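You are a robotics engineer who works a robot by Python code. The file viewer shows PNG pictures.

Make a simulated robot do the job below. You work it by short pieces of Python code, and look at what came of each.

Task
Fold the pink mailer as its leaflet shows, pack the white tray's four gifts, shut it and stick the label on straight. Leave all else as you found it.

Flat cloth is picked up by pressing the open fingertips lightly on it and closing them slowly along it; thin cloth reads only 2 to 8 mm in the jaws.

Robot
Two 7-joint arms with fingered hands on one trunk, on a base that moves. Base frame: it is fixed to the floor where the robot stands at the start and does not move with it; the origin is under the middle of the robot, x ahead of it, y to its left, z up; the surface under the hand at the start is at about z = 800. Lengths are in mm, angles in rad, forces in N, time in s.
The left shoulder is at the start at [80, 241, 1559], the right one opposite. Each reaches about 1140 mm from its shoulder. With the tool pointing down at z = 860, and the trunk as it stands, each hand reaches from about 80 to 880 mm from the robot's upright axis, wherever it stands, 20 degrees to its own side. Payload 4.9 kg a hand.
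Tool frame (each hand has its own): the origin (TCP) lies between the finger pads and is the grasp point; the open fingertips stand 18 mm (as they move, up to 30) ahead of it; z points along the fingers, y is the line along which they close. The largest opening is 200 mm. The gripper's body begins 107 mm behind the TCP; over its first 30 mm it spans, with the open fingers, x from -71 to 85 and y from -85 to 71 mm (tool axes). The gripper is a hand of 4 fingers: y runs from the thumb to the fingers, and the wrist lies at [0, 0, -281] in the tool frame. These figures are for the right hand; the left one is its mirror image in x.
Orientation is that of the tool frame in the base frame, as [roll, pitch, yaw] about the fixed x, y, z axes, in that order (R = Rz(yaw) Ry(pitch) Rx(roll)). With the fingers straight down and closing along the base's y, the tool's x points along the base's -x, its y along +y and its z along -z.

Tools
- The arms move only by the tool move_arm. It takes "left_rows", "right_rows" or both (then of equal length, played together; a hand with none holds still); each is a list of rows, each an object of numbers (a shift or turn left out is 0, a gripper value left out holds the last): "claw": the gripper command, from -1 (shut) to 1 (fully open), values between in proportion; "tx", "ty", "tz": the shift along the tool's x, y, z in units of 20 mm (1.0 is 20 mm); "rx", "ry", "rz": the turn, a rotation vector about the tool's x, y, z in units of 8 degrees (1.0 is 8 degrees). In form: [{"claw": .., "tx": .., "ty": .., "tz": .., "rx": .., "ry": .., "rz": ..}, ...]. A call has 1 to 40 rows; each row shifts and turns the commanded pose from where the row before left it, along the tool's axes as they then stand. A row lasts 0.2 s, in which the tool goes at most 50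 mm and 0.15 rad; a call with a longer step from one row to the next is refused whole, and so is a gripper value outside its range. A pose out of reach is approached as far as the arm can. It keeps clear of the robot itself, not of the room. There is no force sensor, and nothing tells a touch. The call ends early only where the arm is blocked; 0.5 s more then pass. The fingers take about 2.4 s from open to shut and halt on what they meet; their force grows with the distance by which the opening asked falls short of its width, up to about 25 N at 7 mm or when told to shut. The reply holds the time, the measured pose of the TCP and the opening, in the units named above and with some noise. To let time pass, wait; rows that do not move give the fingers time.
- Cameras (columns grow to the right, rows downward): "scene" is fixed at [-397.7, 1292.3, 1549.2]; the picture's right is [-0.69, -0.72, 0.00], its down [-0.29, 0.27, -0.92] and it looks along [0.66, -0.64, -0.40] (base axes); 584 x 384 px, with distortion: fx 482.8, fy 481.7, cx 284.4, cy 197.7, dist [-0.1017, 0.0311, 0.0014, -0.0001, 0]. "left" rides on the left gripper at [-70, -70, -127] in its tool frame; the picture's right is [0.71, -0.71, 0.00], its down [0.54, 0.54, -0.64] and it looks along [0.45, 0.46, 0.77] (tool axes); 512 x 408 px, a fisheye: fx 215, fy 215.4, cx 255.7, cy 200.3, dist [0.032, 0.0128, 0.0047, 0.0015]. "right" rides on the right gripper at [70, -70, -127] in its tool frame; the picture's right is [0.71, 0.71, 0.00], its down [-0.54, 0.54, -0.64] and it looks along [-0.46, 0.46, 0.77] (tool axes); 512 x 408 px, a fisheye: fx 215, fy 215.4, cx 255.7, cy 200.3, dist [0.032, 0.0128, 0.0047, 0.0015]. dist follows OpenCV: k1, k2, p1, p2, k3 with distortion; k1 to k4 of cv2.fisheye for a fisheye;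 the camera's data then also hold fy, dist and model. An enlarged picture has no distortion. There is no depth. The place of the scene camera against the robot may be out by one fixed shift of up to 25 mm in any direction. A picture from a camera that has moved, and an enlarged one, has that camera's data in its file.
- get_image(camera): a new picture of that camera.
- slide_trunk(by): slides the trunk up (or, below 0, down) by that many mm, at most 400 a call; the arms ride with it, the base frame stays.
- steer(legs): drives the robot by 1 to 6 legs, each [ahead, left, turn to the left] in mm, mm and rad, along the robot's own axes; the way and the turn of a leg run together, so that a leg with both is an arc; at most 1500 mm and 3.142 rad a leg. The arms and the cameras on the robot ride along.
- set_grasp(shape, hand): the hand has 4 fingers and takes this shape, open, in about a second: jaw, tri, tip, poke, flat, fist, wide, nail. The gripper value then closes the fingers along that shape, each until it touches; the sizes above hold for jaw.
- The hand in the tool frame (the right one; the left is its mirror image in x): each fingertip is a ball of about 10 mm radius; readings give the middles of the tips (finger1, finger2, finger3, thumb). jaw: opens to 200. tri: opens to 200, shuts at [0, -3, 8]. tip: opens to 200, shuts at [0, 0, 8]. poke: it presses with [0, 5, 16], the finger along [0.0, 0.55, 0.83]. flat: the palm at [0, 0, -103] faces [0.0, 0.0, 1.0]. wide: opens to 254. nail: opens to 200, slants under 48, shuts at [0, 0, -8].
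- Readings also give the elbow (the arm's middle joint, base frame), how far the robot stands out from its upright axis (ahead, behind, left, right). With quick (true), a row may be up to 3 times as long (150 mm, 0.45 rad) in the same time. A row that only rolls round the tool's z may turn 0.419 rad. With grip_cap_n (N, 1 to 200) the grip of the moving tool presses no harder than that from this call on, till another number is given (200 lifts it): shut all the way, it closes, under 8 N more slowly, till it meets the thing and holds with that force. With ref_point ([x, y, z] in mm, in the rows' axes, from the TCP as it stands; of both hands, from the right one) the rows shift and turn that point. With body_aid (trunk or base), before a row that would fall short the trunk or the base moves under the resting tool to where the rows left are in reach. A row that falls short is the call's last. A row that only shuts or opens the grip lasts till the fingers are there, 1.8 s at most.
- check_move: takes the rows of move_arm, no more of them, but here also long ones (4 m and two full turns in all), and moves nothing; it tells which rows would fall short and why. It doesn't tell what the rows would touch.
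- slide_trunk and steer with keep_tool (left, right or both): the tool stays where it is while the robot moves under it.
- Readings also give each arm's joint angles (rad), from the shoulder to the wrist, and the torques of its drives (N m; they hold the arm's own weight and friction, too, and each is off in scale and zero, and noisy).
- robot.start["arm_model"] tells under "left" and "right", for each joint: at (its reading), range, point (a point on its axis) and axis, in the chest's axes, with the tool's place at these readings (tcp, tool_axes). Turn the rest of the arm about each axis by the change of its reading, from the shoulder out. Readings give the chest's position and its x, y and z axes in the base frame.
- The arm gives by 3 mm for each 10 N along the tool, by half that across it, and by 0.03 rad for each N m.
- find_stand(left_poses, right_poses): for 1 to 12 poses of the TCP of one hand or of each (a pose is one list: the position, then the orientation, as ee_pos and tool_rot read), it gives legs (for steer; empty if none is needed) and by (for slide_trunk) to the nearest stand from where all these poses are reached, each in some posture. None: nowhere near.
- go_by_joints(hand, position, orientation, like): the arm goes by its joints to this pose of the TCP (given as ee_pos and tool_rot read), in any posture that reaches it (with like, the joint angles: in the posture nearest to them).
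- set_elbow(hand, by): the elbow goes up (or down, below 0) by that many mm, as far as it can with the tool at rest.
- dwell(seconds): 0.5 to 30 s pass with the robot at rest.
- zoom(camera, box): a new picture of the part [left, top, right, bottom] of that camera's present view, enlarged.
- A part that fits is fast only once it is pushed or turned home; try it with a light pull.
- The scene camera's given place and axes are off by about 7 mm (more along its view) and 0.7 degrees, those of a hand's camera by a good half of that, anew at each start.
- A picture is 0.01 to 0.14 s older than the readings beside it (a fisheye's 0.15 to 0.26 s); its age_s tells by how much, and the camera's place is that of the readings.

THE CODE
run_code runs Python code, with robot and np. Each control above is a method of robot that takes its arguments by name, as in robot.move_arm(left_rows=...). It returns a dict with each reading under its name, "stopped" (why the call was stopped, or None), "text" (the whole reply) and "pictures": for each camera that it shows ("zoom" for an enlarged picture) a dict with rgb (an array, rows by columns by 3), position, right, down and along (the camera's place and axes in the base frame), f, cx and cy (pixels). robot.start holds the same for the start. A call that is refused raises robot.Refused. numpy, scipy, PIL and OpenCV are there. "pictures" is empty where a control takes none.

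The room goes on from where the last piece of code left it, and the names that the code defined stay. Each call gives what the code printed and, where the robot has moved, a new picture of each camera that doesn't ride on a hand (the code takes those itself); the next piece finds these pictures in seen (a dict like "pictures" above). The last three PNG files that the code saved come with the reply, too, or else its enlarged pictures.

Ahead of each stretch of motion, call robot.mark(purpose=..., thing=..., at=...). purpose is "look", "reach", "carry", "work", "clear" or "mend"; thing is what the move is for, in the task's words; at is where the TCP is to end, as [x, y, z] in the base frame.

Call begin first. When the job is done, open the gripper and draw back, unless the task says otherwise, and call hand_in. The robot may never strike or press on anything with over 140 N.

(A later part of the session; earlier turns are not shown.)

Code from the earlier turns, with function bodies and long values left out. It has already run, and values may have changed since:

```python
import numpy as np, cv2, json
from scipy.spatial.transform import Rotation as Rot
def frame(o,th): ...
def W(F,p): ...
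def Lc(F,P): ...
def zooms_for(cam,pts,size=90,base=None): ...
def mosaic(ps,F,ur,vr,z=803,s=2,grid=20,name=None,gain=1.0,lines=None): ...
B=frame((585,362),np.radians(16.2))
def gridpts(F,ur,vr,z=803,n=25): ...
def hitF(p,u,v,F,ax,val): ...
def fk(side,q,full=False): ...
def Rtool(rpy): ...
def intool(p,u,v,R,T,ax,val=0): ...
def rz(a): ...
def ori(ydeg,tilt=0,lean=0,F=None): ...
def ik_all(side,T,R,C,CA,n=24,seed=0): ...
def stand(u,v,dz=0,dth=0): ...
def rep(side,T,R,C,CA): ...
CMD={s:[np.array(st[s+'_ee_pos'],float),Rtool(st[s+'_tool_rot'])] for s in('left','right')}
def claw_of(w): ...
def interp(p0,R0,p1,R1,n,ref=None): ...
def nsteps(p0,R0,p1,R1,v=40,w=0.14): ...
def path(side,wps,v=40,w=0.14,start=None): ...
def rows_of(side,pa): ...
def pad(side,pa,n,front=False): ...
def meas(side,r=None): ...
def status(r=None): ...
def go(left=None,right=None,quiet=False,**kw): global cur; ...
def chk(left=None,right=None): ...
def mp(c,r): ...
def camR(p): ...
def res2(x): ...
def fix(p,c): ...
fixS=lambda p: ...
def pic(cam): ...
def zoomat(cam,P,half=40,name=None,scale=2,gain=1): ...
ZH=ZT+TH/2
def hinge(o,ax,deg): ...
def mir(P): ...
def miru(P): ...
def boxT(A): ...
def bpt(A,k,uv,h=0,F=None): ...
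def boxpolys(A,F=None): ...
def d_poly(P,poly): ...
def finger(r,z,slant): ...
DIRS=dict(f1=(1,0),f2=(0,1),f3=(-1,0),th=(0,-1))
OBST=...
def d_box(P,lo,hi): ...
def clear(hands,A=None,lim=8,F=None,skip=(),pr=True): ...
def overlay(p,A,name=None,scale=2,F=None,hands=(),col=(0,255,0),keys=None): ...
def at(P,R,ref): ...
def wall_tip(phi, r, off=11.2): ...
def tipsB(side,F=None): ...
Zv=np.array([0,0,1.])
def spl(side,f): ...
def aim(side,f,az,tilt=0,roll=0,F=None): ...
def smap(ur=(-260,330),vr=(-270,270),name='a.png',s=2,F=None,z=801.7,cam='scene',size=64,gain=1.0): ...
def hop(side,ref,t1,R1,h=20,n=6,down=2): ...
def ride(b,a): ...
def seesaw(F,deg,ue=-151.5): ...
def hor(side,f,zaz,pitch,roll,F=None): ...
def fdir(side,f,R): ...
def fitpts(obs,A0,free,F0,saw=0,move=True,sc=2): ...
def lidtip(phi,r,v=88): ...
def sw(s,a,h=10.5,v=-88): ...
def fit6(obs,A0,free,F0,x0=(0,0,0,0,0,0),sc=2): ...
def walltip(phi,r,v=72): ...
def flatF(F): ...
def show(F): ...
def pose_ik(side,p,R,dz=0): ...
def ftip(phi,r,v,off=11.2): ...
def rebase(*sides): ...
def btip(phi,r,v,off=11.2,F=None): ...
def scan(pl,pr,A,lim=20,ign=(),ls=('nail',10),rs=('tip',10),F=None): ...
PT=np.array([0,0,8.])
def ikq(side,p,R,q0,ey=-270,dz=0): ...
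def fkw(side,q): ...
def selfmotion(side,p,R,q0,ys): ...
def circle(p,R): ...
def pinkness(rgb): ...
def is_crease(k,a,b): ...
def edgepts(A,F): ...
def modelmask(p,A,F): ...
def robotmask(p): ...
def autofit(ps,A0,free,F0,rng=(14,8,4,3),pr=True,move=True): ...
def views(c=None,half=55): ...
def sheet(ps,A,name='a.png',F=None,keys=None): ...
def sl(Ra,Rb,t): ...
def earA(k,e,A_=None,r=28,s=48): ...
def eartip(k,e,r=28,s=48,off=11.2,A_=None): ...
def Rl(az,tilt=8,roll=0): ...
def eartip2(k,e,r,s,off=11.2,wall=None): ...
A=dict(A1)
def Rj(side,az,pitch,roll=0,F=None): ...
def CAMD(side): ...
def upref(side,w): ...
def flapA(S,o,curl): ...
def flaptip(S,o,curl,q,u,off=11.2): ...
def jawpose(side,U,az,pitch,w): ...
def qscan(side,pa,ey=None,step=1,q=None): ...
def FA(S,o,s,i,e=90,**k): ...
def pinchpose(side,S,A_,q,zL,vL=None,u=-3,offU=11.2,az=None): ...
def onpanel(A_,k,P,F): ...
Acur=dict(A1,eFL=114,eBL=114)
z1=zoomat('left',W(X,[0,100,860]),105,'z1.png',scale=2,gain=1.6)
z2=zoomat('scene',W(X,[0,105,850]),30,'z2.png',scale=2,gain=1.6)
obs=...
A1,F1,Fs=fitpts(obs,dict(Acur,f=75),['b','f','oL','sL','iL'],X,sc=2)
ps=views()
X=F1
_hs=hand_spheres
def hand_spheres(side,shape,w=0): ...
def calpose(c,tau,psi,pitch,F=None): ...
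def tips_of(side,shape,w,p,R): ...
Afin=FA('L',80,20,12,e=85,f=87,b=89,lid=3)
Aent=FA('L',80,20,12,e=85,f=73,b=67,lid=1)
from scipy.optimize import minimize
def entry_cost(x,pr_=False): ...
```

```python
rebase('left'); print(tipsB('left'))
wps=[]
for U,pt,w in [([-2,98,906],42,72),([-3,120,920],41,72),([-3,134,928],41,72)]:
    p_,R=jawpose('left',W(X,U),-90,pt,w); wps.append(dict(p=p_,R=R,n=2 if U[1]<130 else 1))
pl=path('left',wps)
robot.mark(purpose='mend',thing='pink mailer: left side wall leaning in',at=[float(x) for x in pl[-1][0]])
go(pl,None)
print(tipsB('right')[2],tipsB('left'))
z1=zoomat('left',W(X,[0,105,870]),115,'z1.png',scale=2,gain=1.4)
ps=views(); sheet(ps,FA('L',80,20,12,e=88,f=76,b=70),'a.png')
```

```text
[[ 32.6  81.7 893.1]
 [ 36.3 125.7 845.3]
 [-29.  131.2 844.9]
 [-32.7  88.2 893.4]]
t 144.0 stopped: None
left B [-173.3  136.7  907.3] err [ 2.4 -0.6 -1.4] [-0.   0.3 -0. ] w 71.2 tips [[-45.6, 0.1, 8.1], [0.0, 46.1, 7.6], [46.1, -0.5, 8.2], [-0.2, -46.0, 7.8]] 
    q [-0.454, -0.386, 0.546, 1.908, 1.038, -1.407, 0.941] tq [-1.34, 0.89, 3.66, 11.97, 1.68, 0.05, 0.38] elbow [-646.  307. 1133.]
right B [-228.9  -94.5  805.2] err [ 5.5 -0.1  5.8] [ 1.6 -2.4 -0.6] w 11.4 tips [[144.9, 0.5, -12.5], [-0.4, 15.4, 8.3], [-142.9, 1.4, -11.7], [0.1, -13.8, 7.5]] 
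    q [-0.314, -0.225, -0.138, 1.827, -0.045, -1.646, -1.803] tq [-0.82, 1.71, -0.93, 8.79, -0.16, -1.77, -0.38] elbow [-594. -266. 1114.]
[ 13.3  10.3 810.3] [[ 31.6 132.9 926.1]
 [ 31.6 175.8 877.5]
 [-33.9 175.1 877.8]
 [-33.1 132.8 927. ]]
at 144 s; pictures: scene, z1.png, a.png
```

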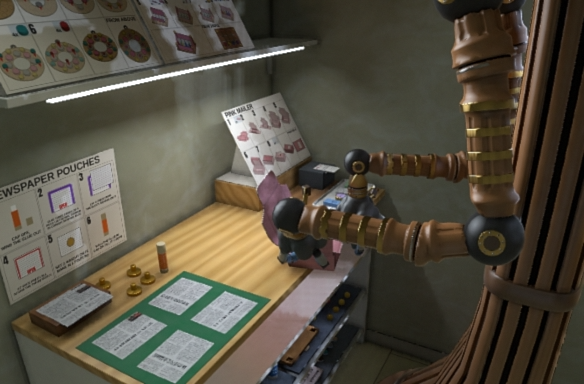

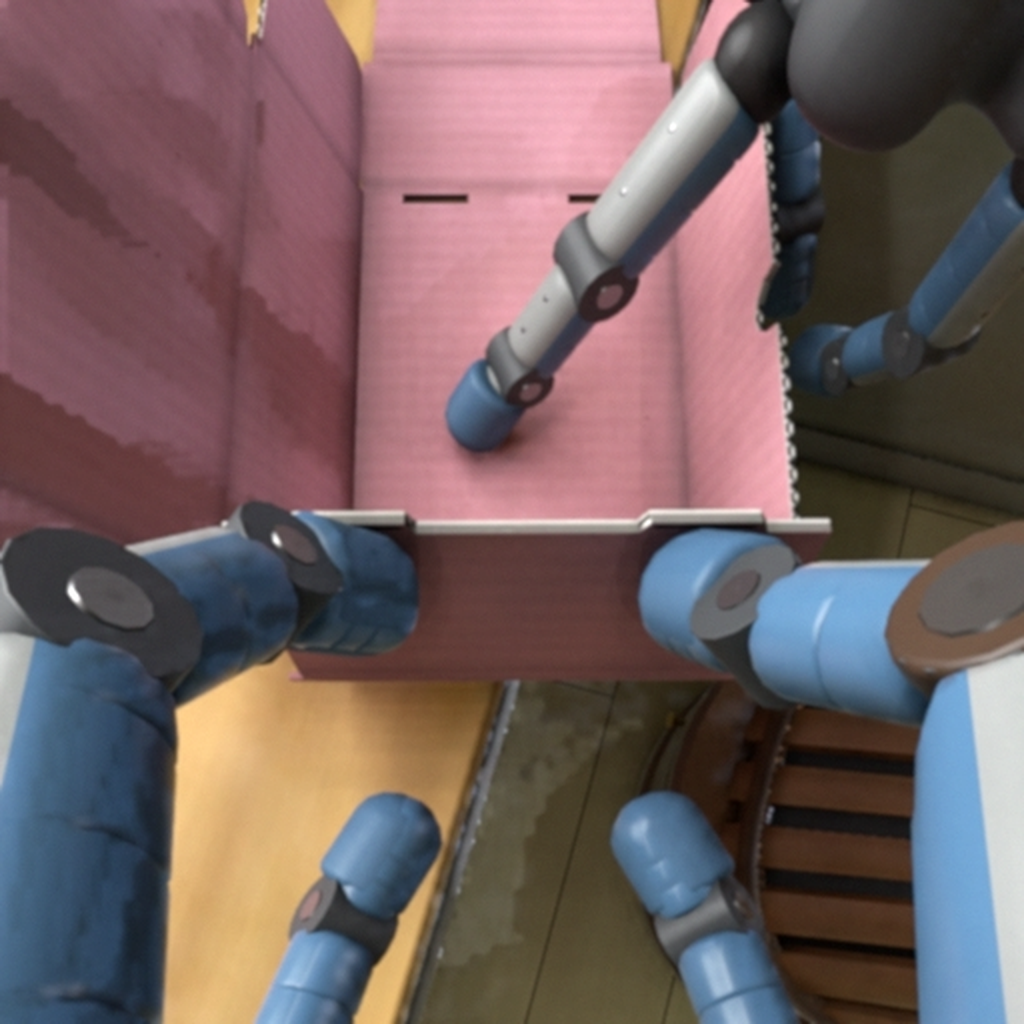

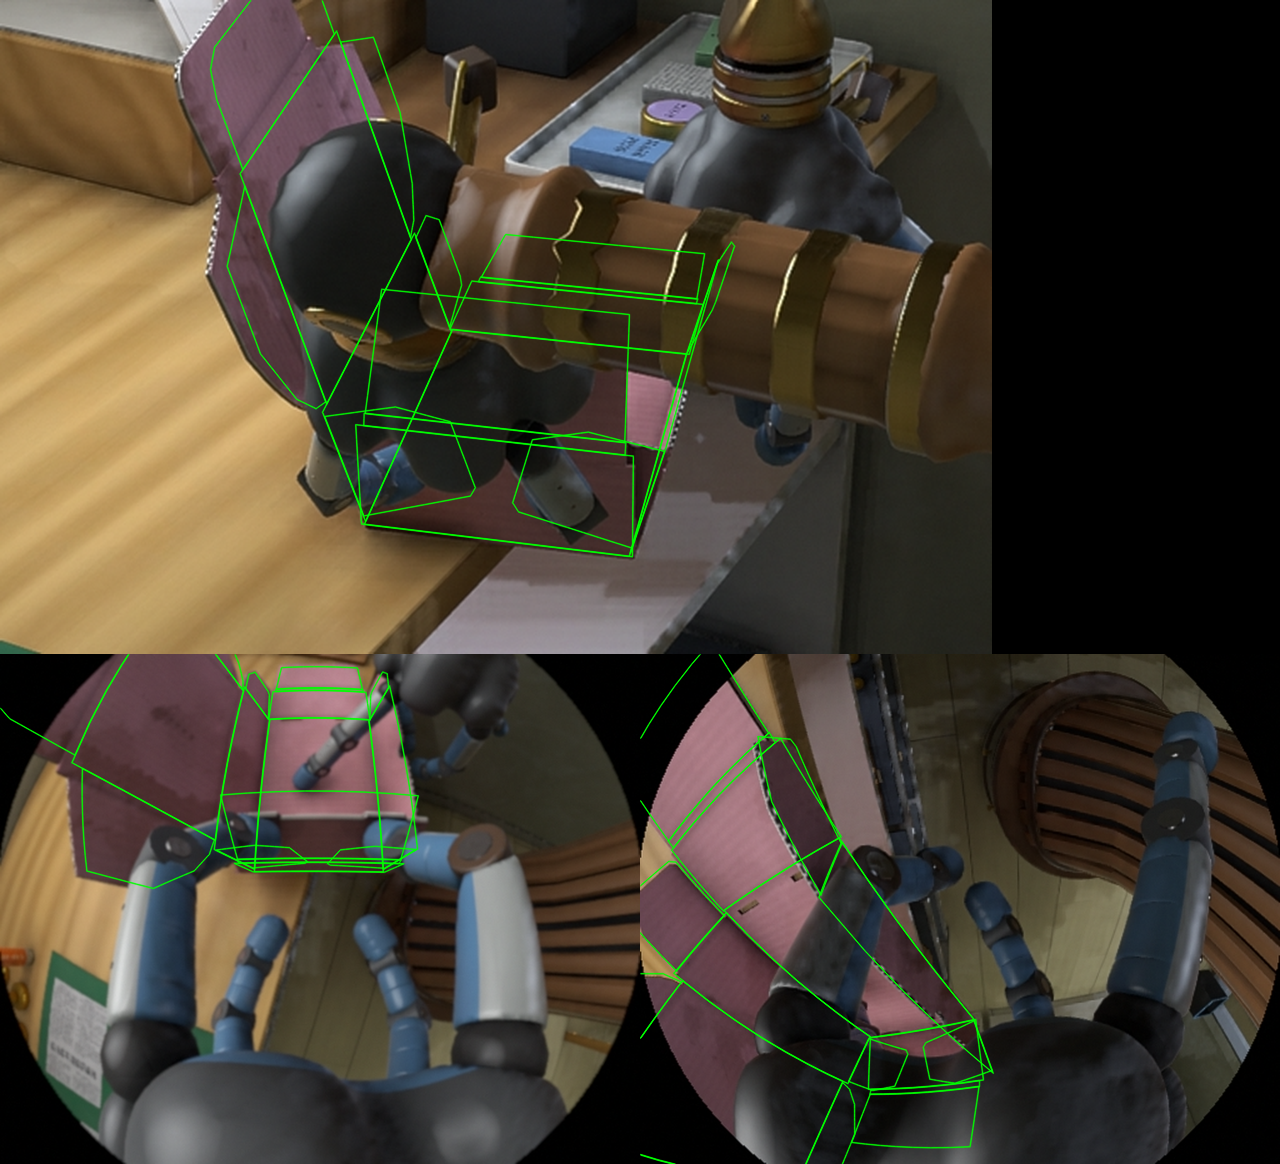

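```python
p=ps[0]; k=2/1.7
def s17(u,v): return ((u+.5)*k-.5,(v+.5)*k-.5)
obs=[(z1,(831,527),'iL',(-60.5,239.3,-1.15)),(z1,(289,680),'oL',(68,172,-1.15)),(z1,(435,199),'base',(35,-102)),(z1,(363,63),'oR',(68,-172)),(z1,(670,63),'oR',(-68,-172)),
(p,s17(632,463),'oL',(-68,172,-1.15)),(p,s17(668,452),'f',(-129.5,106,0)),(p,s17(208,275),'dL',(233,151,0)),(p,s17(350,43),'dR',(233,-151,0)),(p,s17(362,524),'oL',(68,108.7,-1.15)),(p,s17(633,557),'oL',(-68,108.7,-1.15))]
A1,F1,Fs=fitpts(obs,FA('L',78,10,10,e=86,f=75,b=66),['b','f','oL','sL'],X,sc=2); show(F1)
for t in tipsB('left'): print(onpanel(A1,'iL',W(X,t),F1).round(1)-[0,178.3,0])
sheet(ps,A1,'a.png',F=F1)
```

```text
shift [ 0.  -0.3  0.5] saw 0.0 {'b': 65.8, 'f': 75.1, 'oL': 74.6, 'sL': 15.5} res [1.9 1.2 0.8 1.  1.4 1.1 2.5 1.3 0.6 0.8 0.4]
box at B [-128.3  -17.3    0. ] turn 16.5
[ 32.8  55.9 -17.5]
[ 33.2   0.5 -51.2]
[-32.3   0.9 -51.1]
[-31.9  56.7 -18.1]
at 144 s; pictures: a.png
```

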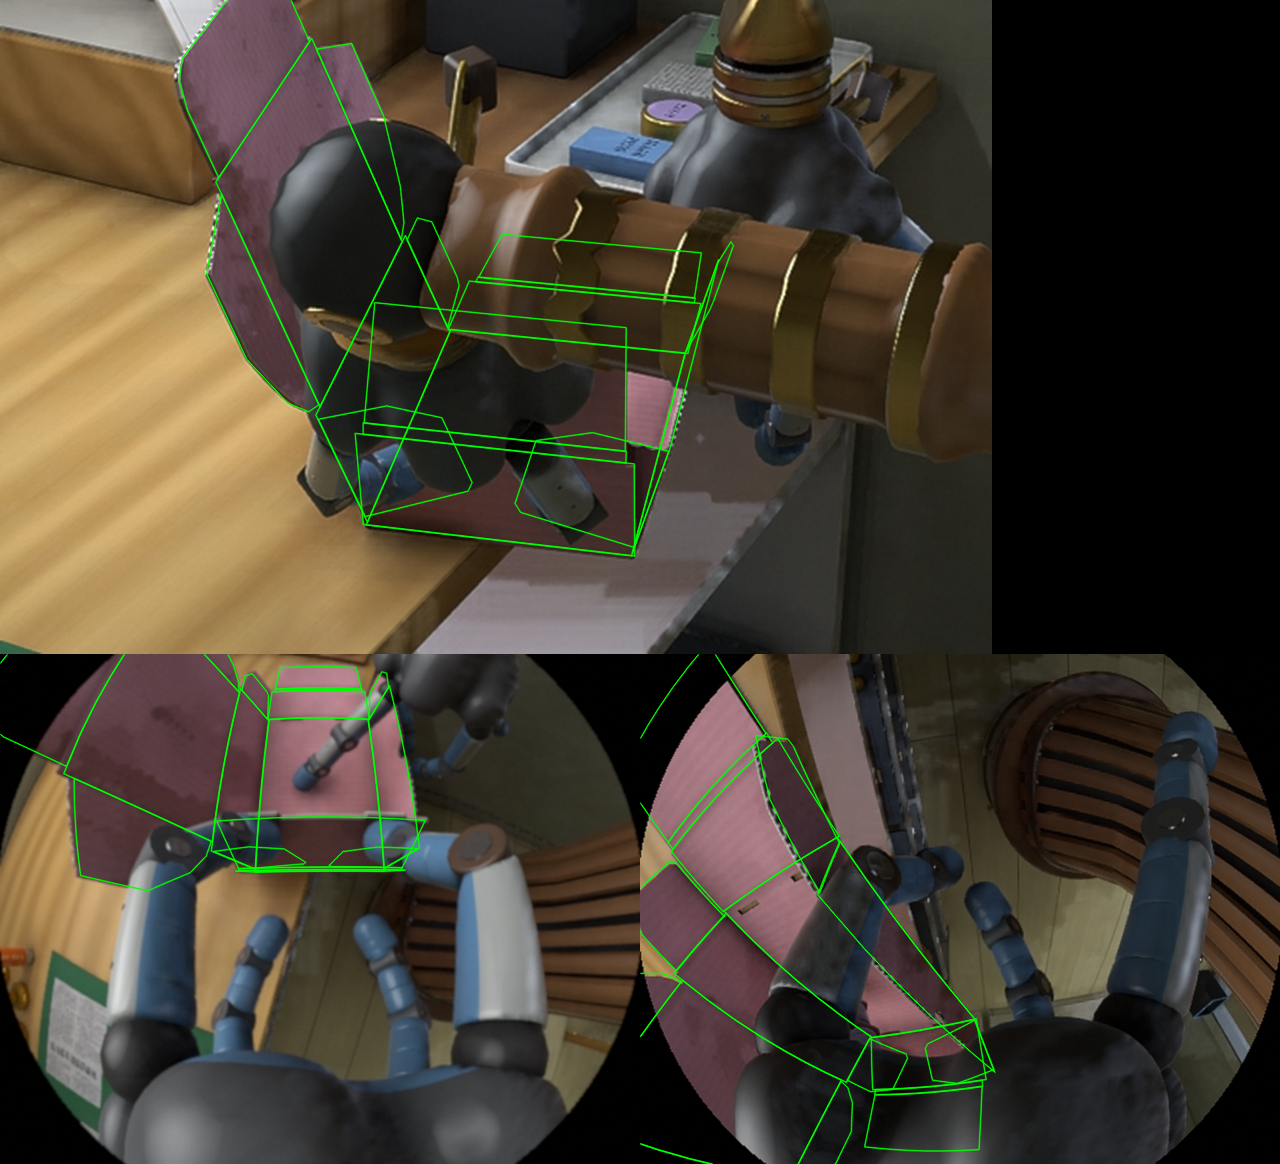

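```python
X=F1; A=dict(A1,eFL=85,eBL=85)
def entry(b_,shape='wide',x0=(20,-110,890,20,-5,50,245),thz=853):
    Ae=dict(A,b=b_,f=75,lid=1)
    def cost(x,pr_=False):
        cu,cv,cz,tau,psi,pitch,w=x; w=np.clip(w,150,254 if shape=='wide' else 200)
        p_,R=calpose([cu,cv,cz],tau,psi,pitch); t=tips_of('right',shape,w,p_,R); cst=0; worst=[]
        for back in (0,25,55):
            c=clear([('right',shape,w,p_+back*(-X['R'][:,1]*0.8+Zv*0.6),R)],Ae,lim=10,pr=False); worst+=c
            cst+=sum((10-d)**2 for d,_,_ in c)
        cst+=2*max(0,t['th'][2]-thz)**2+max(0,-108-t['th'][1])**2+max(0,-122-t['f2'][1])**2+0.02*(tau-13)**2+0.02*(psi+4)**2+0.02*(pitch-47)**2+(x[6]-w)**2+max(0,abs(cu-15)-30)**2+max(0,abs(cz-880)-40)**2+max(0,cv+85)**2
        if pr_: print(np.round(x,1),t,sorted(worst)[:5])
        return cst
    s=minimize(cost,x0,method='Nelder-Mead',options=dict(maxfev=500,initial_simplex=np.vstack([x0,np.array(x0)+np.diag([8,-8,8,6,-6,6,-12])]))); print(b_,shape,round(s.fun,1)); cost(s.x,True); return s.x
e1=entry(74); e2=entry(74,'jaw',(15,-112,882,15,-5,55,198)); e3=entry(66)
```

```text
74 wide 5.5
[  19.1 -101.   909.8   29.4   -4.3   45.7  254. ] {'f1': array([ -27.3,  -11. , 1003.8]), 'f2': array([ 131.2, -121.3,  987.7]), 'f3': array([  51.7, -213.7,  837.1]), 'th': array([-106.8, -103.4,  853.1])} [(9.9, 'r:f2.dist', 'dR'), (10.0, 'r:th.dist', 'eFR')]
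74 jaw 662.5
[   5.6 -121.2  876.6   11.8   -6.8   58.9  200. ] {'f1': array([  5.2, -26.4, 932.3]), 'f2': array([ 112.5, -134. ,  899.2]), 'f3': array([   5.9, -216.1,  821. ]), 'th': array([-101.3, -108.4,  854.1])} [(-9.5, 'r:f2.mid', 'dR'), (-1.0, 'r:f2.dist', 'dR'), (7.3, 'r:th.dist', 'eFR'), (8.1, 'r:th.dist', 'f'), (9.2, 'r:f3.tip', 'iR')]
66 wide 4.5
[  11.5 -103.4  906.    27.9   -3.7   48.1  252.9] {'f1': array([-31. , -10.1, 997.5]), 'f2': array([ 125.3, -122. ,  980.8]), 'f3': array([  41. , -218.2,  836.3]), 'th': array([-115.3, -106.4,  853. ])} [(9.9, 'r:f2.tip', 'dR')]
at 144 s; pictures: none, as the robot has not moved
```

```python
rebase('left'); R0=CMD['left'][1]
def jref(side,f,w):
    dx,dy=DIRS[f]; r=w/2+10; return np.array([(1 if side=='right' else -1)*dx*r,dy*r,8.])
res=[]
for w in (50,72,100):
  for az in (-105,-120,-135,-150):
    for pt in (25,33,41):
      for roll in (-45,-22,0,22,45):
        R=Rj('left',az,pt,roll)
        for f in ('f1','f2','th','f3'):
          ref=jref('left',f,w)
          if (X['R'].T@R@(ref-PT))[1]>-15: continue
          for r_,v_ in ((48,97),):
            worst=[]
            for b_,off in ((66,19),(80,11.2),(93,11.2)):
                c=clear([('left','jaw',w,at(btip(b_,r_,v_,off),R,ref),R)],dict(A,b=b_),lim=20,pr=False)
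                worst+=[x for x in c if not(x[1] in('l:%s.tip'%f,'l:%s.dist'%f) and x[2] in('b','eBL','lid','dL'))]
                if worst and min(worst)[0]<0: break
            worst.sort(); m=worst[0][0] if worst else 20
            if m>3: res.append((m,round(np.degrees(Rot.from_matrix(R@R0.T).magnitude())),w,az,pt,roll,f,worst[:2]))
res.sort(key=lambda x:x[1]-3*min(x[0],10))
for r in res[:12]: print(r)
```

```text
at 144 s; pictures: none, as the robot has not moved
```

```python
res=[]
for w in (0,40,72,120):
  for az in (-120,-135,-150,-165):
    for pt in (22,32,42):
      for roll in (-45,-22,0,22):
        R=Rj('left',az,pt,roll)
        for f in ('f1','f2','th','f3'):
          ref=jref('left',f,w); dd=X['R'].T@R@(ref-PT)
          if dd[1]>-0.45*(w/2+10): continue
          for r_,v_ in ((48,97),(60,95)):
            worst=[]
            for b_,off in ((90,11.2),(66,19)):
                c=clear([('left','jaw',w,at(btip(b_,r_,v_,off),R,ref),R)],dict(A,b=b_),lim=20,pr=False)
                worst+=[x for x in c if not(x[1][-3:] in('tip','ist') and x[2] in('b','eBL','lid','dL') and x[0]>-3)]
                if worst and min(worst)[0]<-6: break
            worst.sort(); m=worst[0][0] if worst else 20
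            res.append((m,round(np.degrees(Rot.from_matrix(R@R0.T).magnitude())),w,az,pt,roll,f,r_,worst[:2]))
res.sort(key=lambda x:-x[0])
for r in res[:16]: print(r)
```

```text
(6.7, 90, 0, -165, 42, 22, 'f1', 60, [(6.7, 'l:f1.prox', 'lid'), (6.7, 'l:th.tip', 'oL')])
(6.4, 90, 0, -165, 32, 22, 'f1', 60, [(6.4, 'l:th.tip', 'oL'), (11.1, 'l:th.tip', 'sL')])
(6.1, 90, 0, -165, 22, 22, 'f1', 60, [(6.1, 'l:th.tip', 'oL'), (10.9, 'l:th.tip', 'sL')])
(2.7, 90, 0, -165, 42, 22, 'f1', 48, [(2.7, 'l:th.tip', 'oL'), (6.5, 'l:f1.prox', 'lid')])
(2.3, 90, 0, -165, 32, 22, 'f1', 48, [(2.3, 'l:th.tip', 'oL'), (11.7, 'l:f3.tip', 'table')])
(1.8, 90, 0, -165, 22, 22, 'f1', 48, [(1.8, 'l:th.tip', 'oL'), (4.2, 'l:f3.prox', 'table')])
(1.3, 76, 0, -165, 22, 0, 'f1', 48, [(1.3, 'l:th.tip', 'oL'), (10.3, 'l:palm', 'table')])
(1.3, 75, 0, -165, 32, 0, 'f1', 48, [(1.3, 'l:th.tip', 'oL'), (10.7, 'l:th.prox', 'dL')])
(1.1, 75, 0, -165, 42, 0, 'f1', 48, [(1.1, 'l:th.prox', 'dL'), (1.3, 'l:th.tip', 'oL')])
(-0.5, 76, 0, -150, 42, 22, 'f1', 48, [(-0.5, 'l:palm', 'dL'), (0.9, 'l:th.tip', 'oL')])
(-0.6, 75, 40, -165, 32, 0, 'f1', 60, [(-0.6, 'l:th.tip', 'oL'), (-0.3, 'l:th.tip', 'sL')])
(-0.6, 75, 40, -165, 42, 0, 'f1', 60, [(-0.6, 'l:th.tip', 'oL'), (-0.3, 'l:th.tip', 'sL')])
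(-1.9, 76, 120, -150, 42, 22, 'f2', 60, [(-1.9, 'l:f1.mid', 'iL'), (-0.5, 'l:f1.prox', 'dL')])
(-2.1, 61, 120, -135, 42, 22, 'f2', 60, [(-2.1, 'l:palm', 'dL'), (10.7, 'l:f3.tip', 'table')])
(-2.8, 76, 40, -150, 42, 22, 'f1', 60, [(-2.8, 'l:f3.tip', 'table'), (0.8, 'l:th.tip', 'oL')])
(-2.8, 90, 40, -165, 42, 22, 'f1', 60, [(-2.8, 'l:f3.tip', 'table'), (3.4, 'l:f1.prox', 'lid')])
at 144 s; pictures: none, as the robot has not moved
```

```python
rebase('left'); R0=CMD['left'][1]; w=72
Rr=Rj('left',-100,38); ref=jref('left','f1',w)
def dtip(b_,r,v,off=11.2): return btip(b_,r,v,off)
SEQ=[(W(X,[75,172,915]),66,3),(W(X,[128,172,903]),66,2),(dtip(66,112,133,20),66,2),(dtip(76,112,131),73,1),(dtip(87,112,130),82,1),(dtip(98,112,129),90,1),(dtip(98,112,129),90,1),(dtip(91,112,130),85,1),(dtip(84,112,131),80,1),(dtip(78,112,131),75,1),(dtip(72,112,134),74,1),(W(X,[112,170,912]),74,1),(W(X,[70,170,920]),74,1)]
wps=[dict(p=at(P_,Rr,ref),R=Rr,ref=ref,n=n) for P_,_,n in SEQ]
pl=path('left',wps); bs=sum([[b_]*n for _,b_,n in SEQ],[])
for i,(a,b_) in enumerate(zip(pl,bs)):
    c=clear([('left','jaw',w,a[0],a[1]),('right','tip',10,*CMD['right'])],dict(A,b=b_),lim=14,pr=False)
    print(i,Lc(X,a[0]+a[1]@ref).round(),[x for x in c if not x[1].startswith('r:')][:4])
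rows=rows_of('left',pl); print(len(rows),max(np.linalg.norm([r['tx'],r['ty'],r['tz']])*20 for r in rows),max(np.linalg.norm([r['rx'],r['ry'],r['rz']])*8 for r in rows))
```

```text
0 [ 47. 146. 923.] []
1 [ 61. 159. 919.] []
2 [ 75. 172. 915.] []
3 [102. 172. 909.] [(13.5, 'l:f1.tip', 'dL')]
4 [128. 172. 903.] []
5 [129. 153. 899.] [(7.0, 'l:f1.dist', 'dL')]
6 [130. 133. 895.] [(5.8, 'l:f1.mid', 'dL'), (12.4, 'l:th.tip', 'iL')]
7 [104. 131. 907.] [(-7.0, 'l:f1.mid', 'dL'), (12.2, 'l:th.tip', 'iL')]
8 [ 84. 130. 912.] [(-9.0, 'l:f1.tip', 'dL'), (12.1, 'l:th.tip', 'iL')]
9 [ 62. 129. 913.] [(-11.9, 'l:f1.mid', 'dL'), (0.3, 'l:f1.tip', 'iL')]
10 [ 62. 129. 913.] [(-11.9, 'l:f1.mid', 'dL'), (0.3, 'l:f1.tip', 'iL')]
11 [ 76. 130. 913.] [(-11.0, 'l:f1.tip', 'dL'), (7.8, 'l:f1.tip', 'iL')]
12 [ 89. 131. 911.] [(-7.1, 'l:f1.mid', 'dL'), (12.9, 'l:th.tip', 'iL')]
13 [101. 131. 908.] [(-6.5, 'l:f1.mid', 'dL'), (12.4, 'l:th.tip', 'iL')]
14 [112. 134. 904.] [(3.1, 'l:f1.mid', 'dL')]
15 [112. 170. 912.] [(12.4, 'l:f1.tip', 'dL')]
16 [ 70. 170. 920.] []
17 42.755116652863954 3.3216566109899333
at 144 s; pictures: none, as the robot has not moved
```

```python
SEQ=[(W(X,[75,172,915]),2),(W(X,[130,172,903]),2),(dtip(66,112,134,23),2),(dtip(76,112,132),1),(dtip(87,112,132),1),(dtip(96,112,132),1),(dtip(96,112,132),1),(dtip(90,112,132),1),(dtip(84,112,132),1),(dtip(78,112,132),1),(dtip(71,112,136),1),(W(X,[114,172,912]),1),(W(X,[72,172,922]),1)]
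wps=[dict(p=at(P_,Rr,ref),R=Rr,ref=ref,n=n) for P_,n in SEQ]
p_,R=jawpose('left',W(X,[-5,136,925]),-90,36,72); wps.append(dict(p=p_,R=R,n=3))
pl=path('left',wps)
robot.mark(purpose='mend',thing='pink mailer: back wall upright',at=[float(x) for x in pl[-1][0]])
go(pl,None)
print(tipsB('right')[2],tipsB('left'))
z1=zoomat('left',W(X,[0,105,870]),115,'z1.png',scale=2,gain=1.4)
ps=views(); sheet(ps,dict(A,b=74),'a.png')
```

```text
t 148.3 stopped: None
left B [-181.2  137.5  904.8] err [-2.1  1.3  1.4] [-0.2 -0.1  0.1] w 73.3 tips [[-51.0, 0.6, 9.1], [0.0, 46.1, 7.6], [46.1, -0.5, 8.2], [-0.2, -46.0, 7.8]] 
    q [-0.447, -0.407, 0.555, 1.861, 1.155, -1.365, 0.859] tq [-2.11, -3.0, 1.67, 10.27, 1.16, -1.77, 0.19] elbow [-653.  312. 1134.]
right B [-232.   -95.2  806.5] err [ 2.5 -0.8  7.1] [ 2.1 -2.8  0.3] w 10.0 tips [[144.9, 0.5, -12.5], [-0.4, 15.4, 8.3], [-146.2, 0.6, -14.5], [0.1, -13.8, 7.5]] 
    q [-0.318, -0.237, -0.136, 1.84, -0.044, -1.637, -1.82] tq [0.68, 5.08, 1.33, 9.17, -1.17, -0.52, 0.27] elbow [-599. -266. 1114.]
[ 12.9  13.2 815.9] [[ 29.8 135.3 928.4]
 [ 25.9 176.4 873.9]
 [-39.6 175.6 873.8]
 [-39.1 138.  926.7]]
at 148 s; pictures: scene, z1.png, a.png
```

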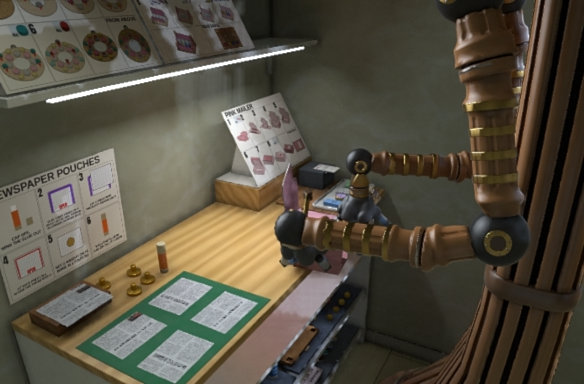

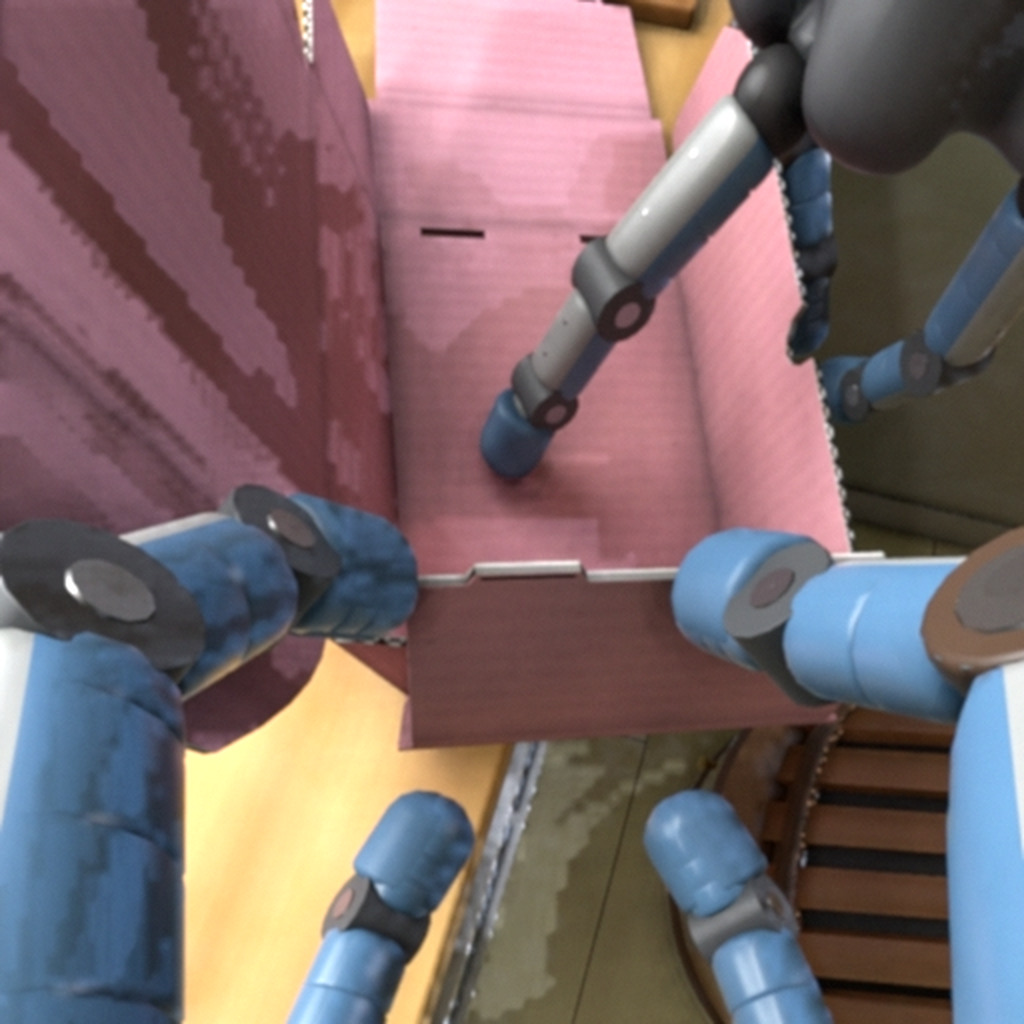

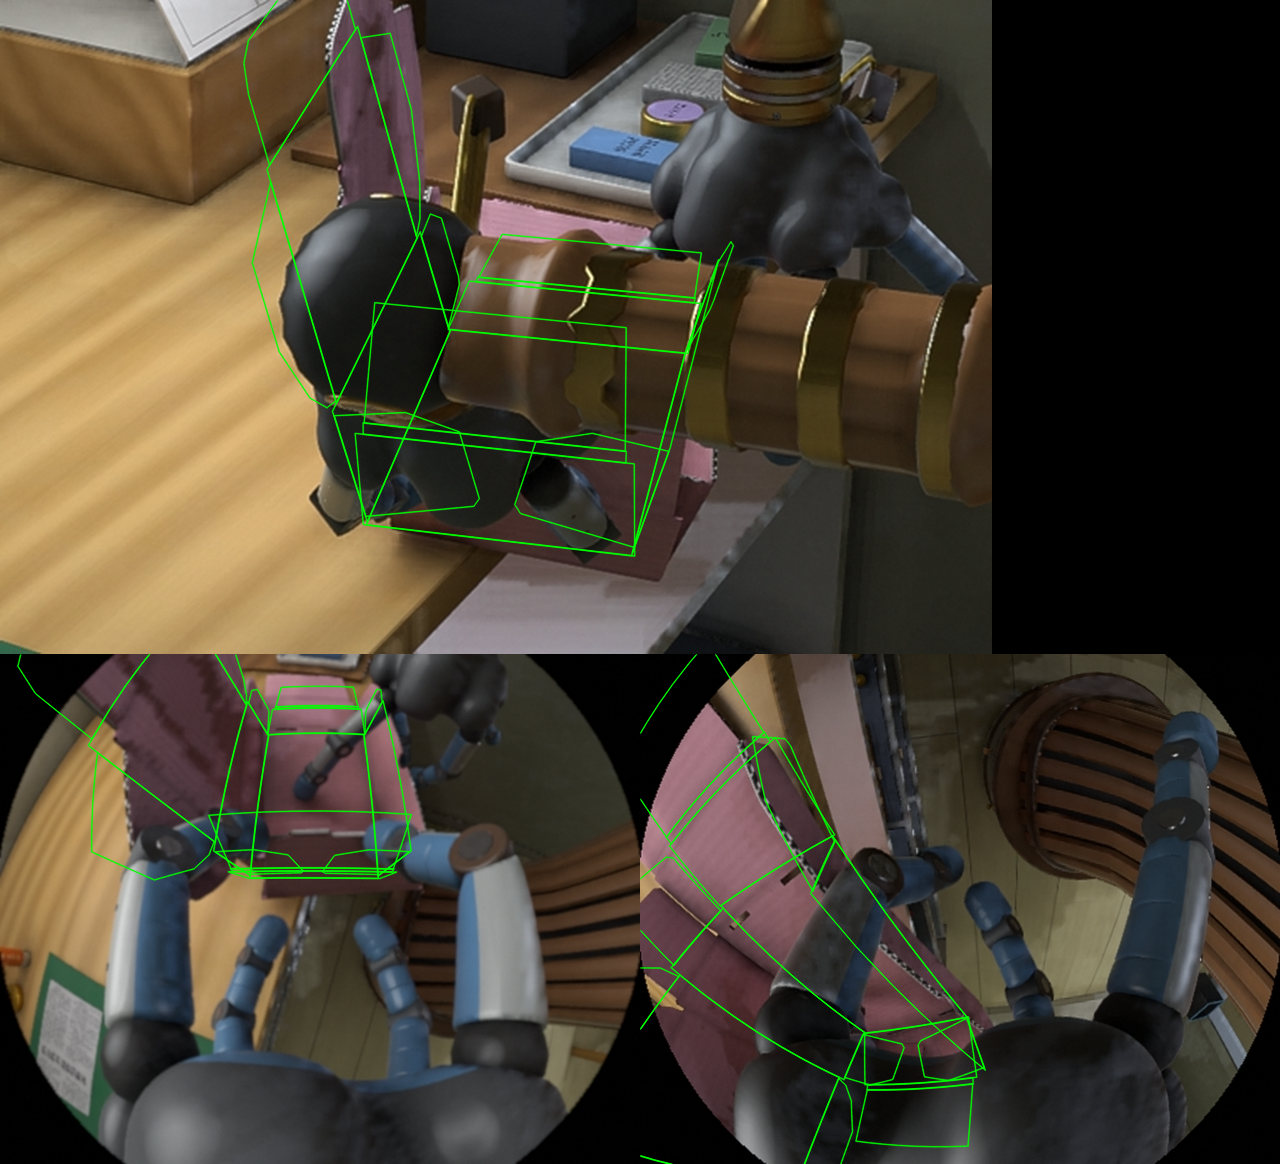

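```python
p=ps[0]
obs=[(z1,(453,233),'base',(35,-102)),(z1,(373,98),'oR',(68,-172)),(z1,(661,121),'oR',(-68,-172)),(z1,(400,747),'oL',(68,172,-1.15)),(z1,(838,717),'oL',(-68,172,-1.15)),(z1,(527,566),'iL',(35,242.3,0)),
(p,s17(657,580),'oL',(-68,108.7,-1.15)),(p,s17(682,519),'oL',(-68,172,-1.15)),(p,s17(716,477),'f',(-129.5,106,0)),(p,s17(482,199),'iR',(60.5,-239.3)),(p,s17(408,7),'dR',(233,-151,0)),(z1,(205,750),'dL',(186,151,0))]
```

```text
at 148 s; pictures: none, as the robot has not moved
```

```python
A1,F1=fit6(obs,dict(A,b=75),['b','lid','f','oL','sL'],X,x0=(-5,0,3,-4,-6,5))
print(Lc(B,W(F1,[0,0,ZH])).round(1),(F1['R'].T@Zv).round(3),np.degrees(np.arctan2(*(B['R'].T@F1['R'][:,0])[1::-1])).round(1))
sheet(ps,A1,'a.png',F=F1)
for t in tipsB('left'): print(onpanel(A1,'iL',W(X,t),F1).round(1)-[0,178.3,0])
print(Lc(F1,W(X,tipsB('right')[2])).round(1))
clear([('left','jaw',72,*meas('left')),('right','tip',10,*meas('right'))],A1,lim=15,F=F1)
```

```text
pose [-6.1 -2.1  2.1 -0.8 -9.   5.4] {'b': 70.0, 'lid': 5.3, 'f': 76.4, 'oL': 63.5, 'sL': 34.2} res [1.8 0.7 2.7 1.9 4.4 0.1 4.3 1.5 0.2 3.6 1.  0.2]
[-134.3  -19.3  802.8] [ 0.143 -0.065  0.988] 22.3
[67.  63.6 -6.9]
[ 59.4   1.3 -34. ]
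[ -5.2   8.9 -41.7]
[ -0.9  69.2 -18.1]
[ 22.2  10.8 811.4]
[(-2.7, 'r:f3.tip', 'base'), (-1.2, 'l:f1.tip', 'iL'), (0.6, 'r:th.prox', 'f'), (3.9, 'r:f3.tip', 'table'), (10.6, 'l:f1.prox', 'dL'), (14.7, 'r:th.prox', 'eFR')]
at 148 s; pictures: a.png
```

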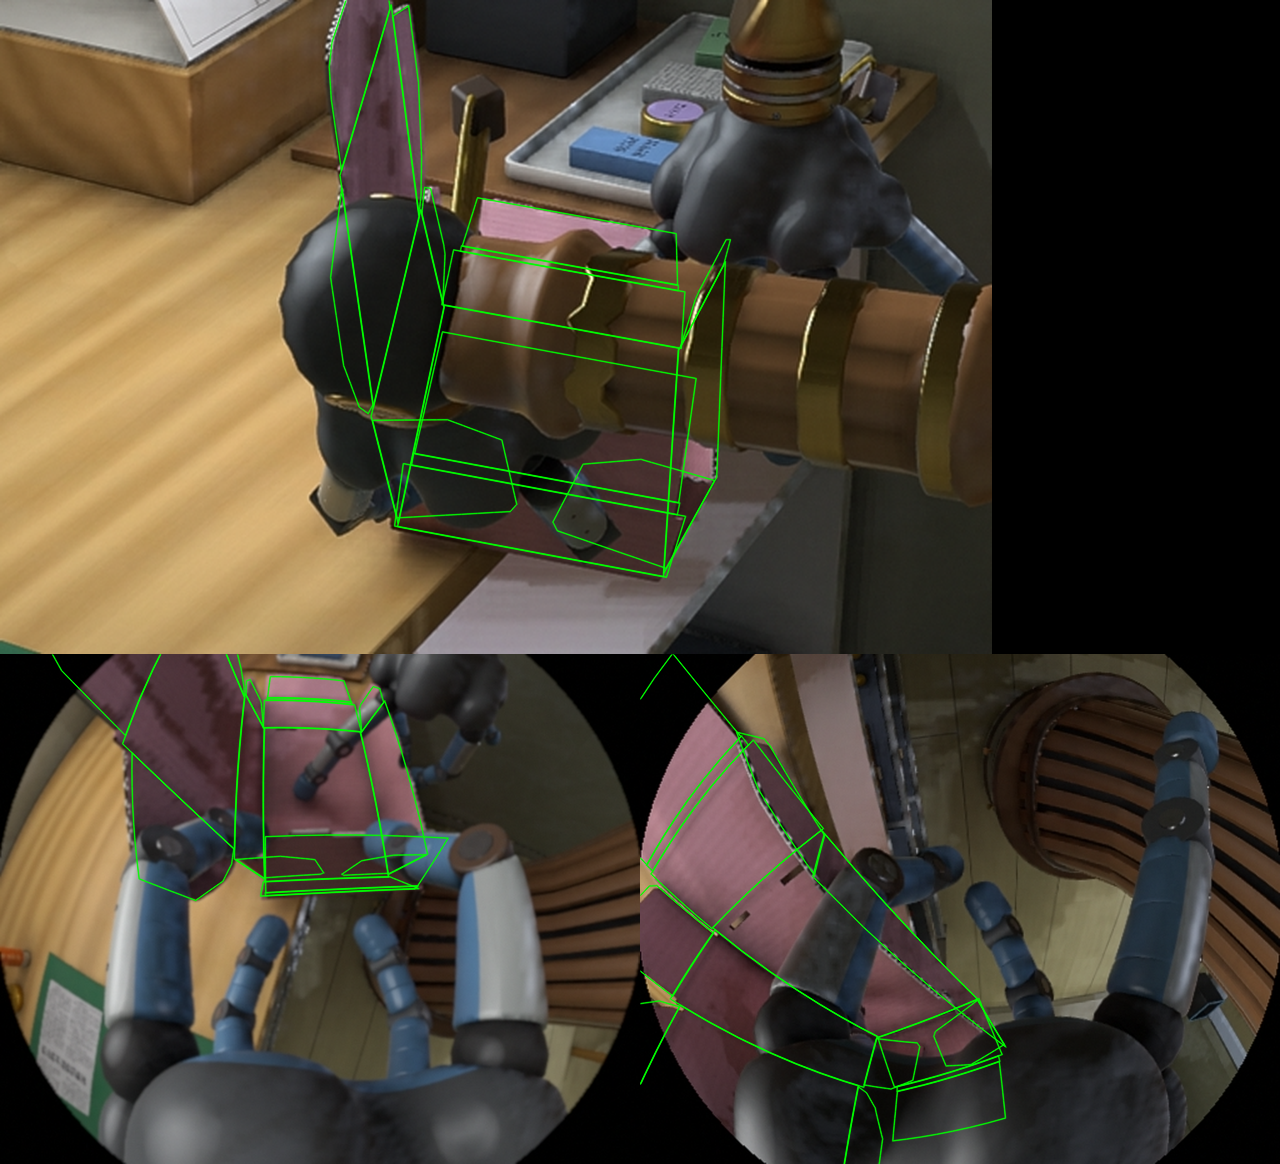

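```python
pc,Rc_=CMD['left']
pl=path('left',[dict(p=pc+X['R']@np.array([20,10,3]),n=2),dict(p=pc+X['R']@np.array([14,32,4]),n=2)])
robot.mark(purpose='mend',thing='pink mailer: tipped by my finger',at=[float(x) for x in pl[-1][0]])
go(pl,None)
print(tipsB('right')[2],tipsB('left'))
z1=zoomat('left',W(X,[0,60,850]),115,'z1.png',scale=2,gain=1.4)
ps=views(); sheet(ps,dict(A,b=74),'a.png')
```

```text
t 150.3 stopped: None
left B [-177.3  170.7  908.1] err [-2.5 -0.1  0.7] [-0.3  0.  -0.3] w 72.1 tips [[-45.3, -0.6, 8.4], [0.0, 46.1, 7.6], [46.1, -0.5, 8.2], [-0.2, -46.0, 7.8]] 
    q [-0.438, -0.382, 0.635, 1.838, 1.169, -1.452, 0.815] tq [-1.15, -0.28, 4.28, 11.9, 1.73, -0.22, 0.41] elbow [-648.  309. 1131.]
right B [-230.4  -94.3  803.7] err [4.  0.2 4.3] [ 1.1 -1.6  0.2] w 11.3 tips [[144.9, 0.5, -12.5], [-0.4, 15.4, 8.3], [-148.8, 0.2, -15.6], [0.1, -13.8, 7.5]] 
    q [-0.318, -0.218, -0.14, 1.815, -0.049, -1.66, -1.81] tq [0.64, 2.82, 0.26, 10.25, -0.64, -1.52, 0.0] elbow [-587. -262. 1115.]
[ 17.6  14.1 810. ] [[ 38.1 168.3 929.5]
 [ 39.2 206.9 877.2]
 [-26.4 206.5 877.2]
 [-25.9 168.9 930.1]]
at 150 s; pictures: scene, z1.png, a.png
```

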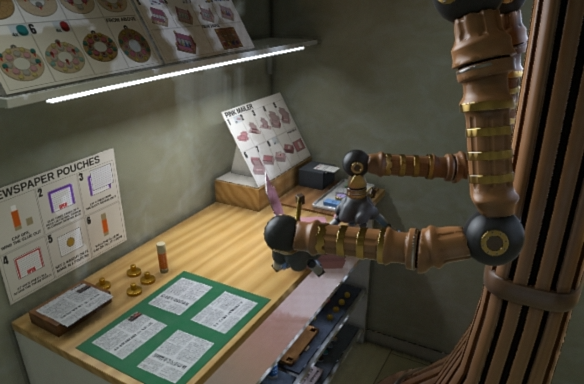

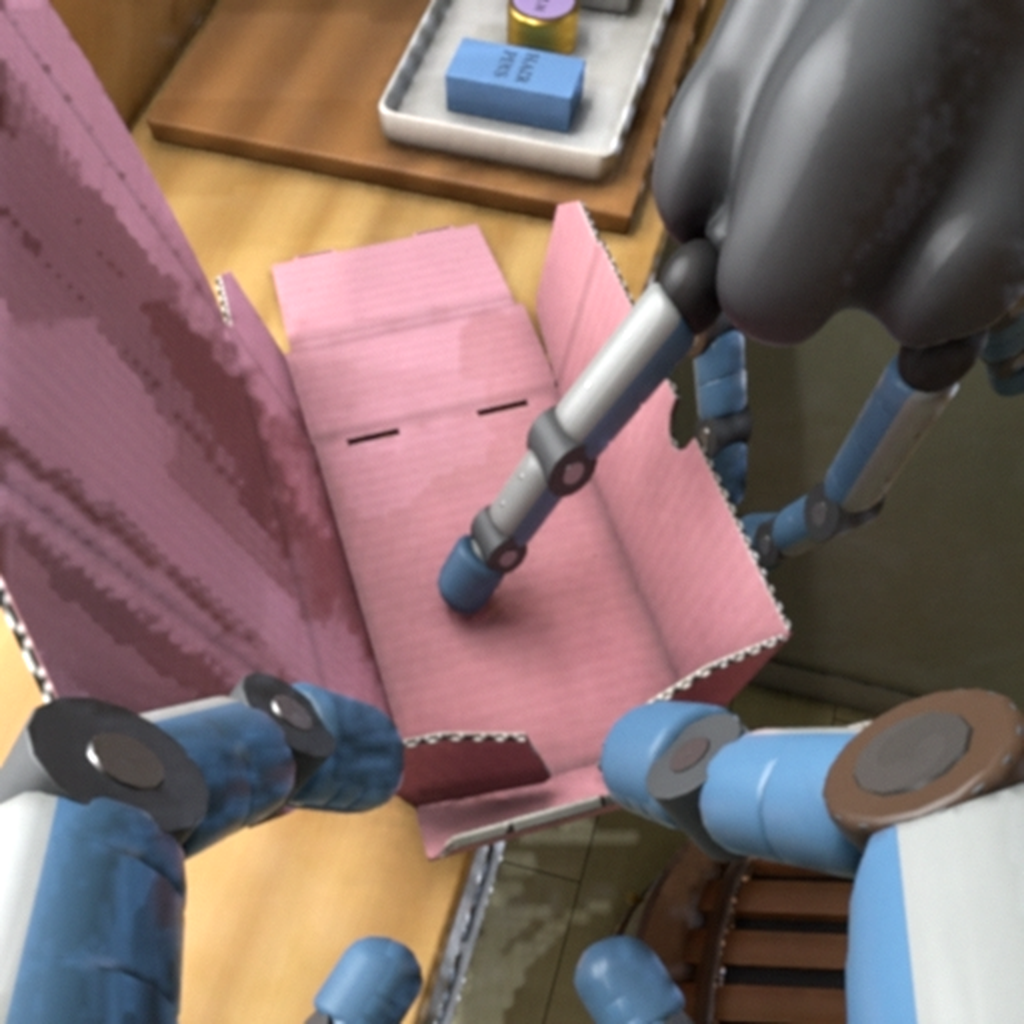

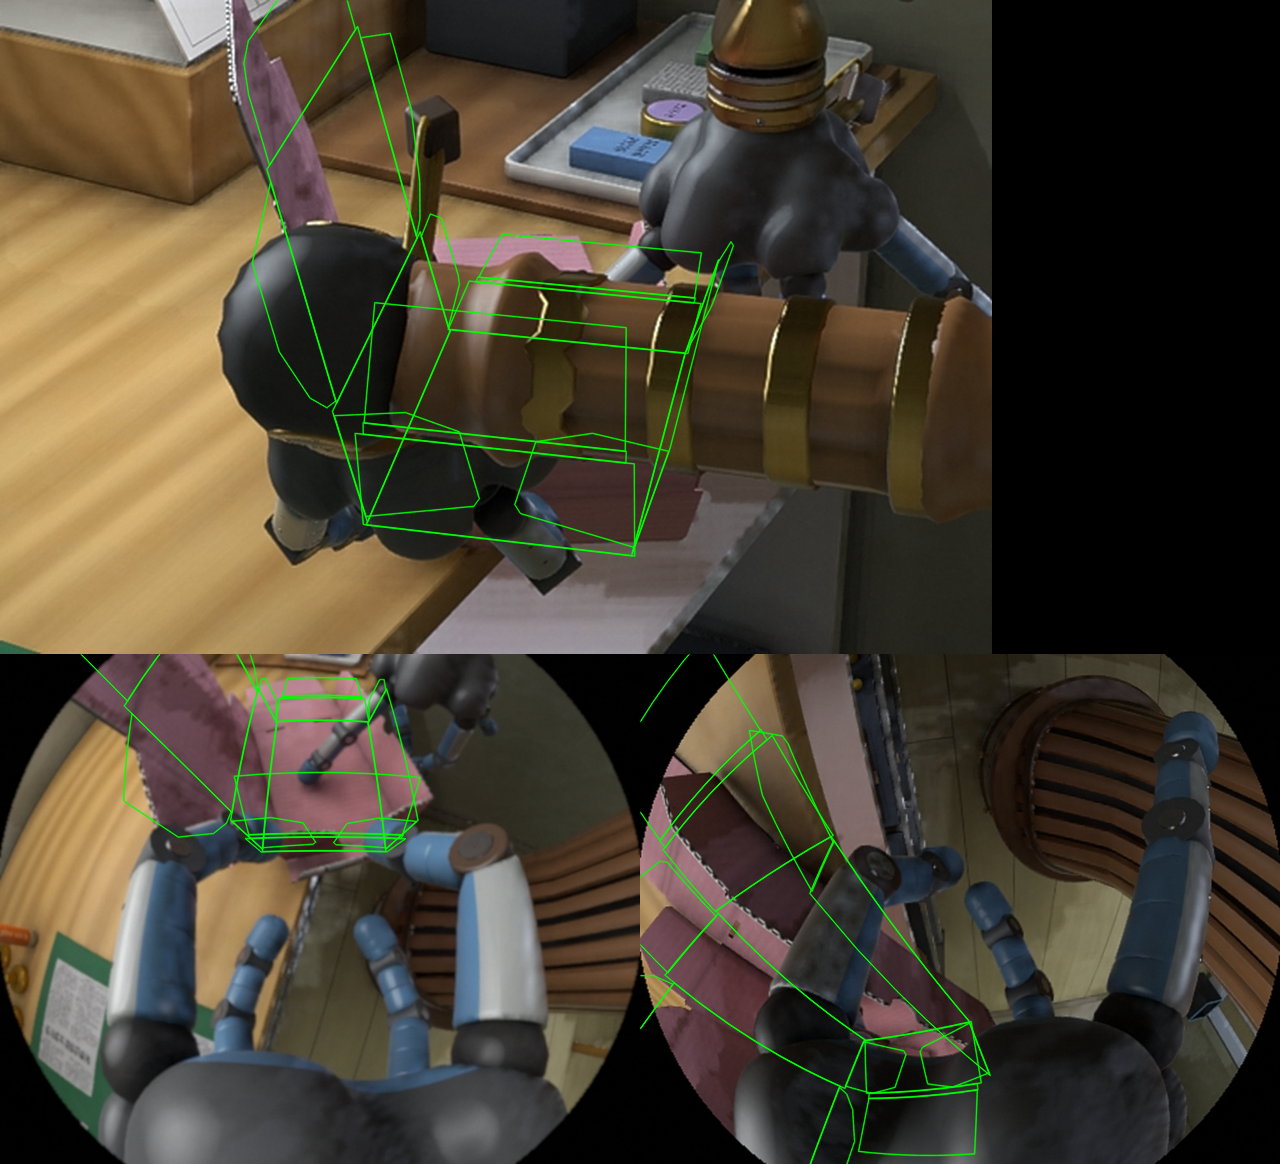

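```python
p=ps[0]
obs=[(z1,(373,436),'base',(35,-102)),(z1,(502,407),'base',(-35,-102)),(z1,(272,266),'iR',(60.5,-239.3)),(z1,(478,225),'iR',(-60.5,-239.3)),(z1,(789,633),'f',(-129.5,106,0)),(z1,(575,202),'eFR',(-111,-167.5,0)),(z1,(229,273),'eBR',(111,-167.5,0)),
(z1,(529,737),'eBL',(111,167.5,0)),(z1,(551,779),'eBL',(71.5,166.5,0)),(z1,(431,858),'oL',(68,172,0)),(z1,(418,806),'oL',(68,108.7,1.15)),(z1,(478,833),'iL',(35,242.3,0)),
(p,s17(685,537),'oL',(-68,108.7,-1.15)),(p,s17(702,489),'oL',(-68,172,-1.15)),(p,s17(581,236),'iR',(-60.5,-239.3)),(p,s17(279,58),'dR',(233,-151,0))]
Xg=frame(X['o'],X['th']+np.radians(14))
A1,F1,Fs=fitpts(obs,dict(A,b=72,oL=60,sL=20,iL=15),['b','lid','f','oL','sL','eBL','eFR','eBR'],Xg,sc=2); show(F1)
overlay(z1,A1,'z1.png',F=F1); sheet(ps,A1,'a.png',F=F1)
```

```text
shift [5.4 2.5 1.6] saw -0.0 {'b': 76.0, 'lid': -9.6, 'f': 75.5, 'oL': 52.0, 'sL': 5.9, 'eBL': 78.6, 'eFR': -12.1, 'eBR': -5.4} res [ 1.   0.5  2.   1.2  1.3  2.3  1.7  0.5  2.7  5.1  5.6 15.6  2.1  2.3  1.3  0. ]
box at B [-122.9  -14.7    0. ] turn 32.1
at 150 s; pictures: z1.png, a.png
```

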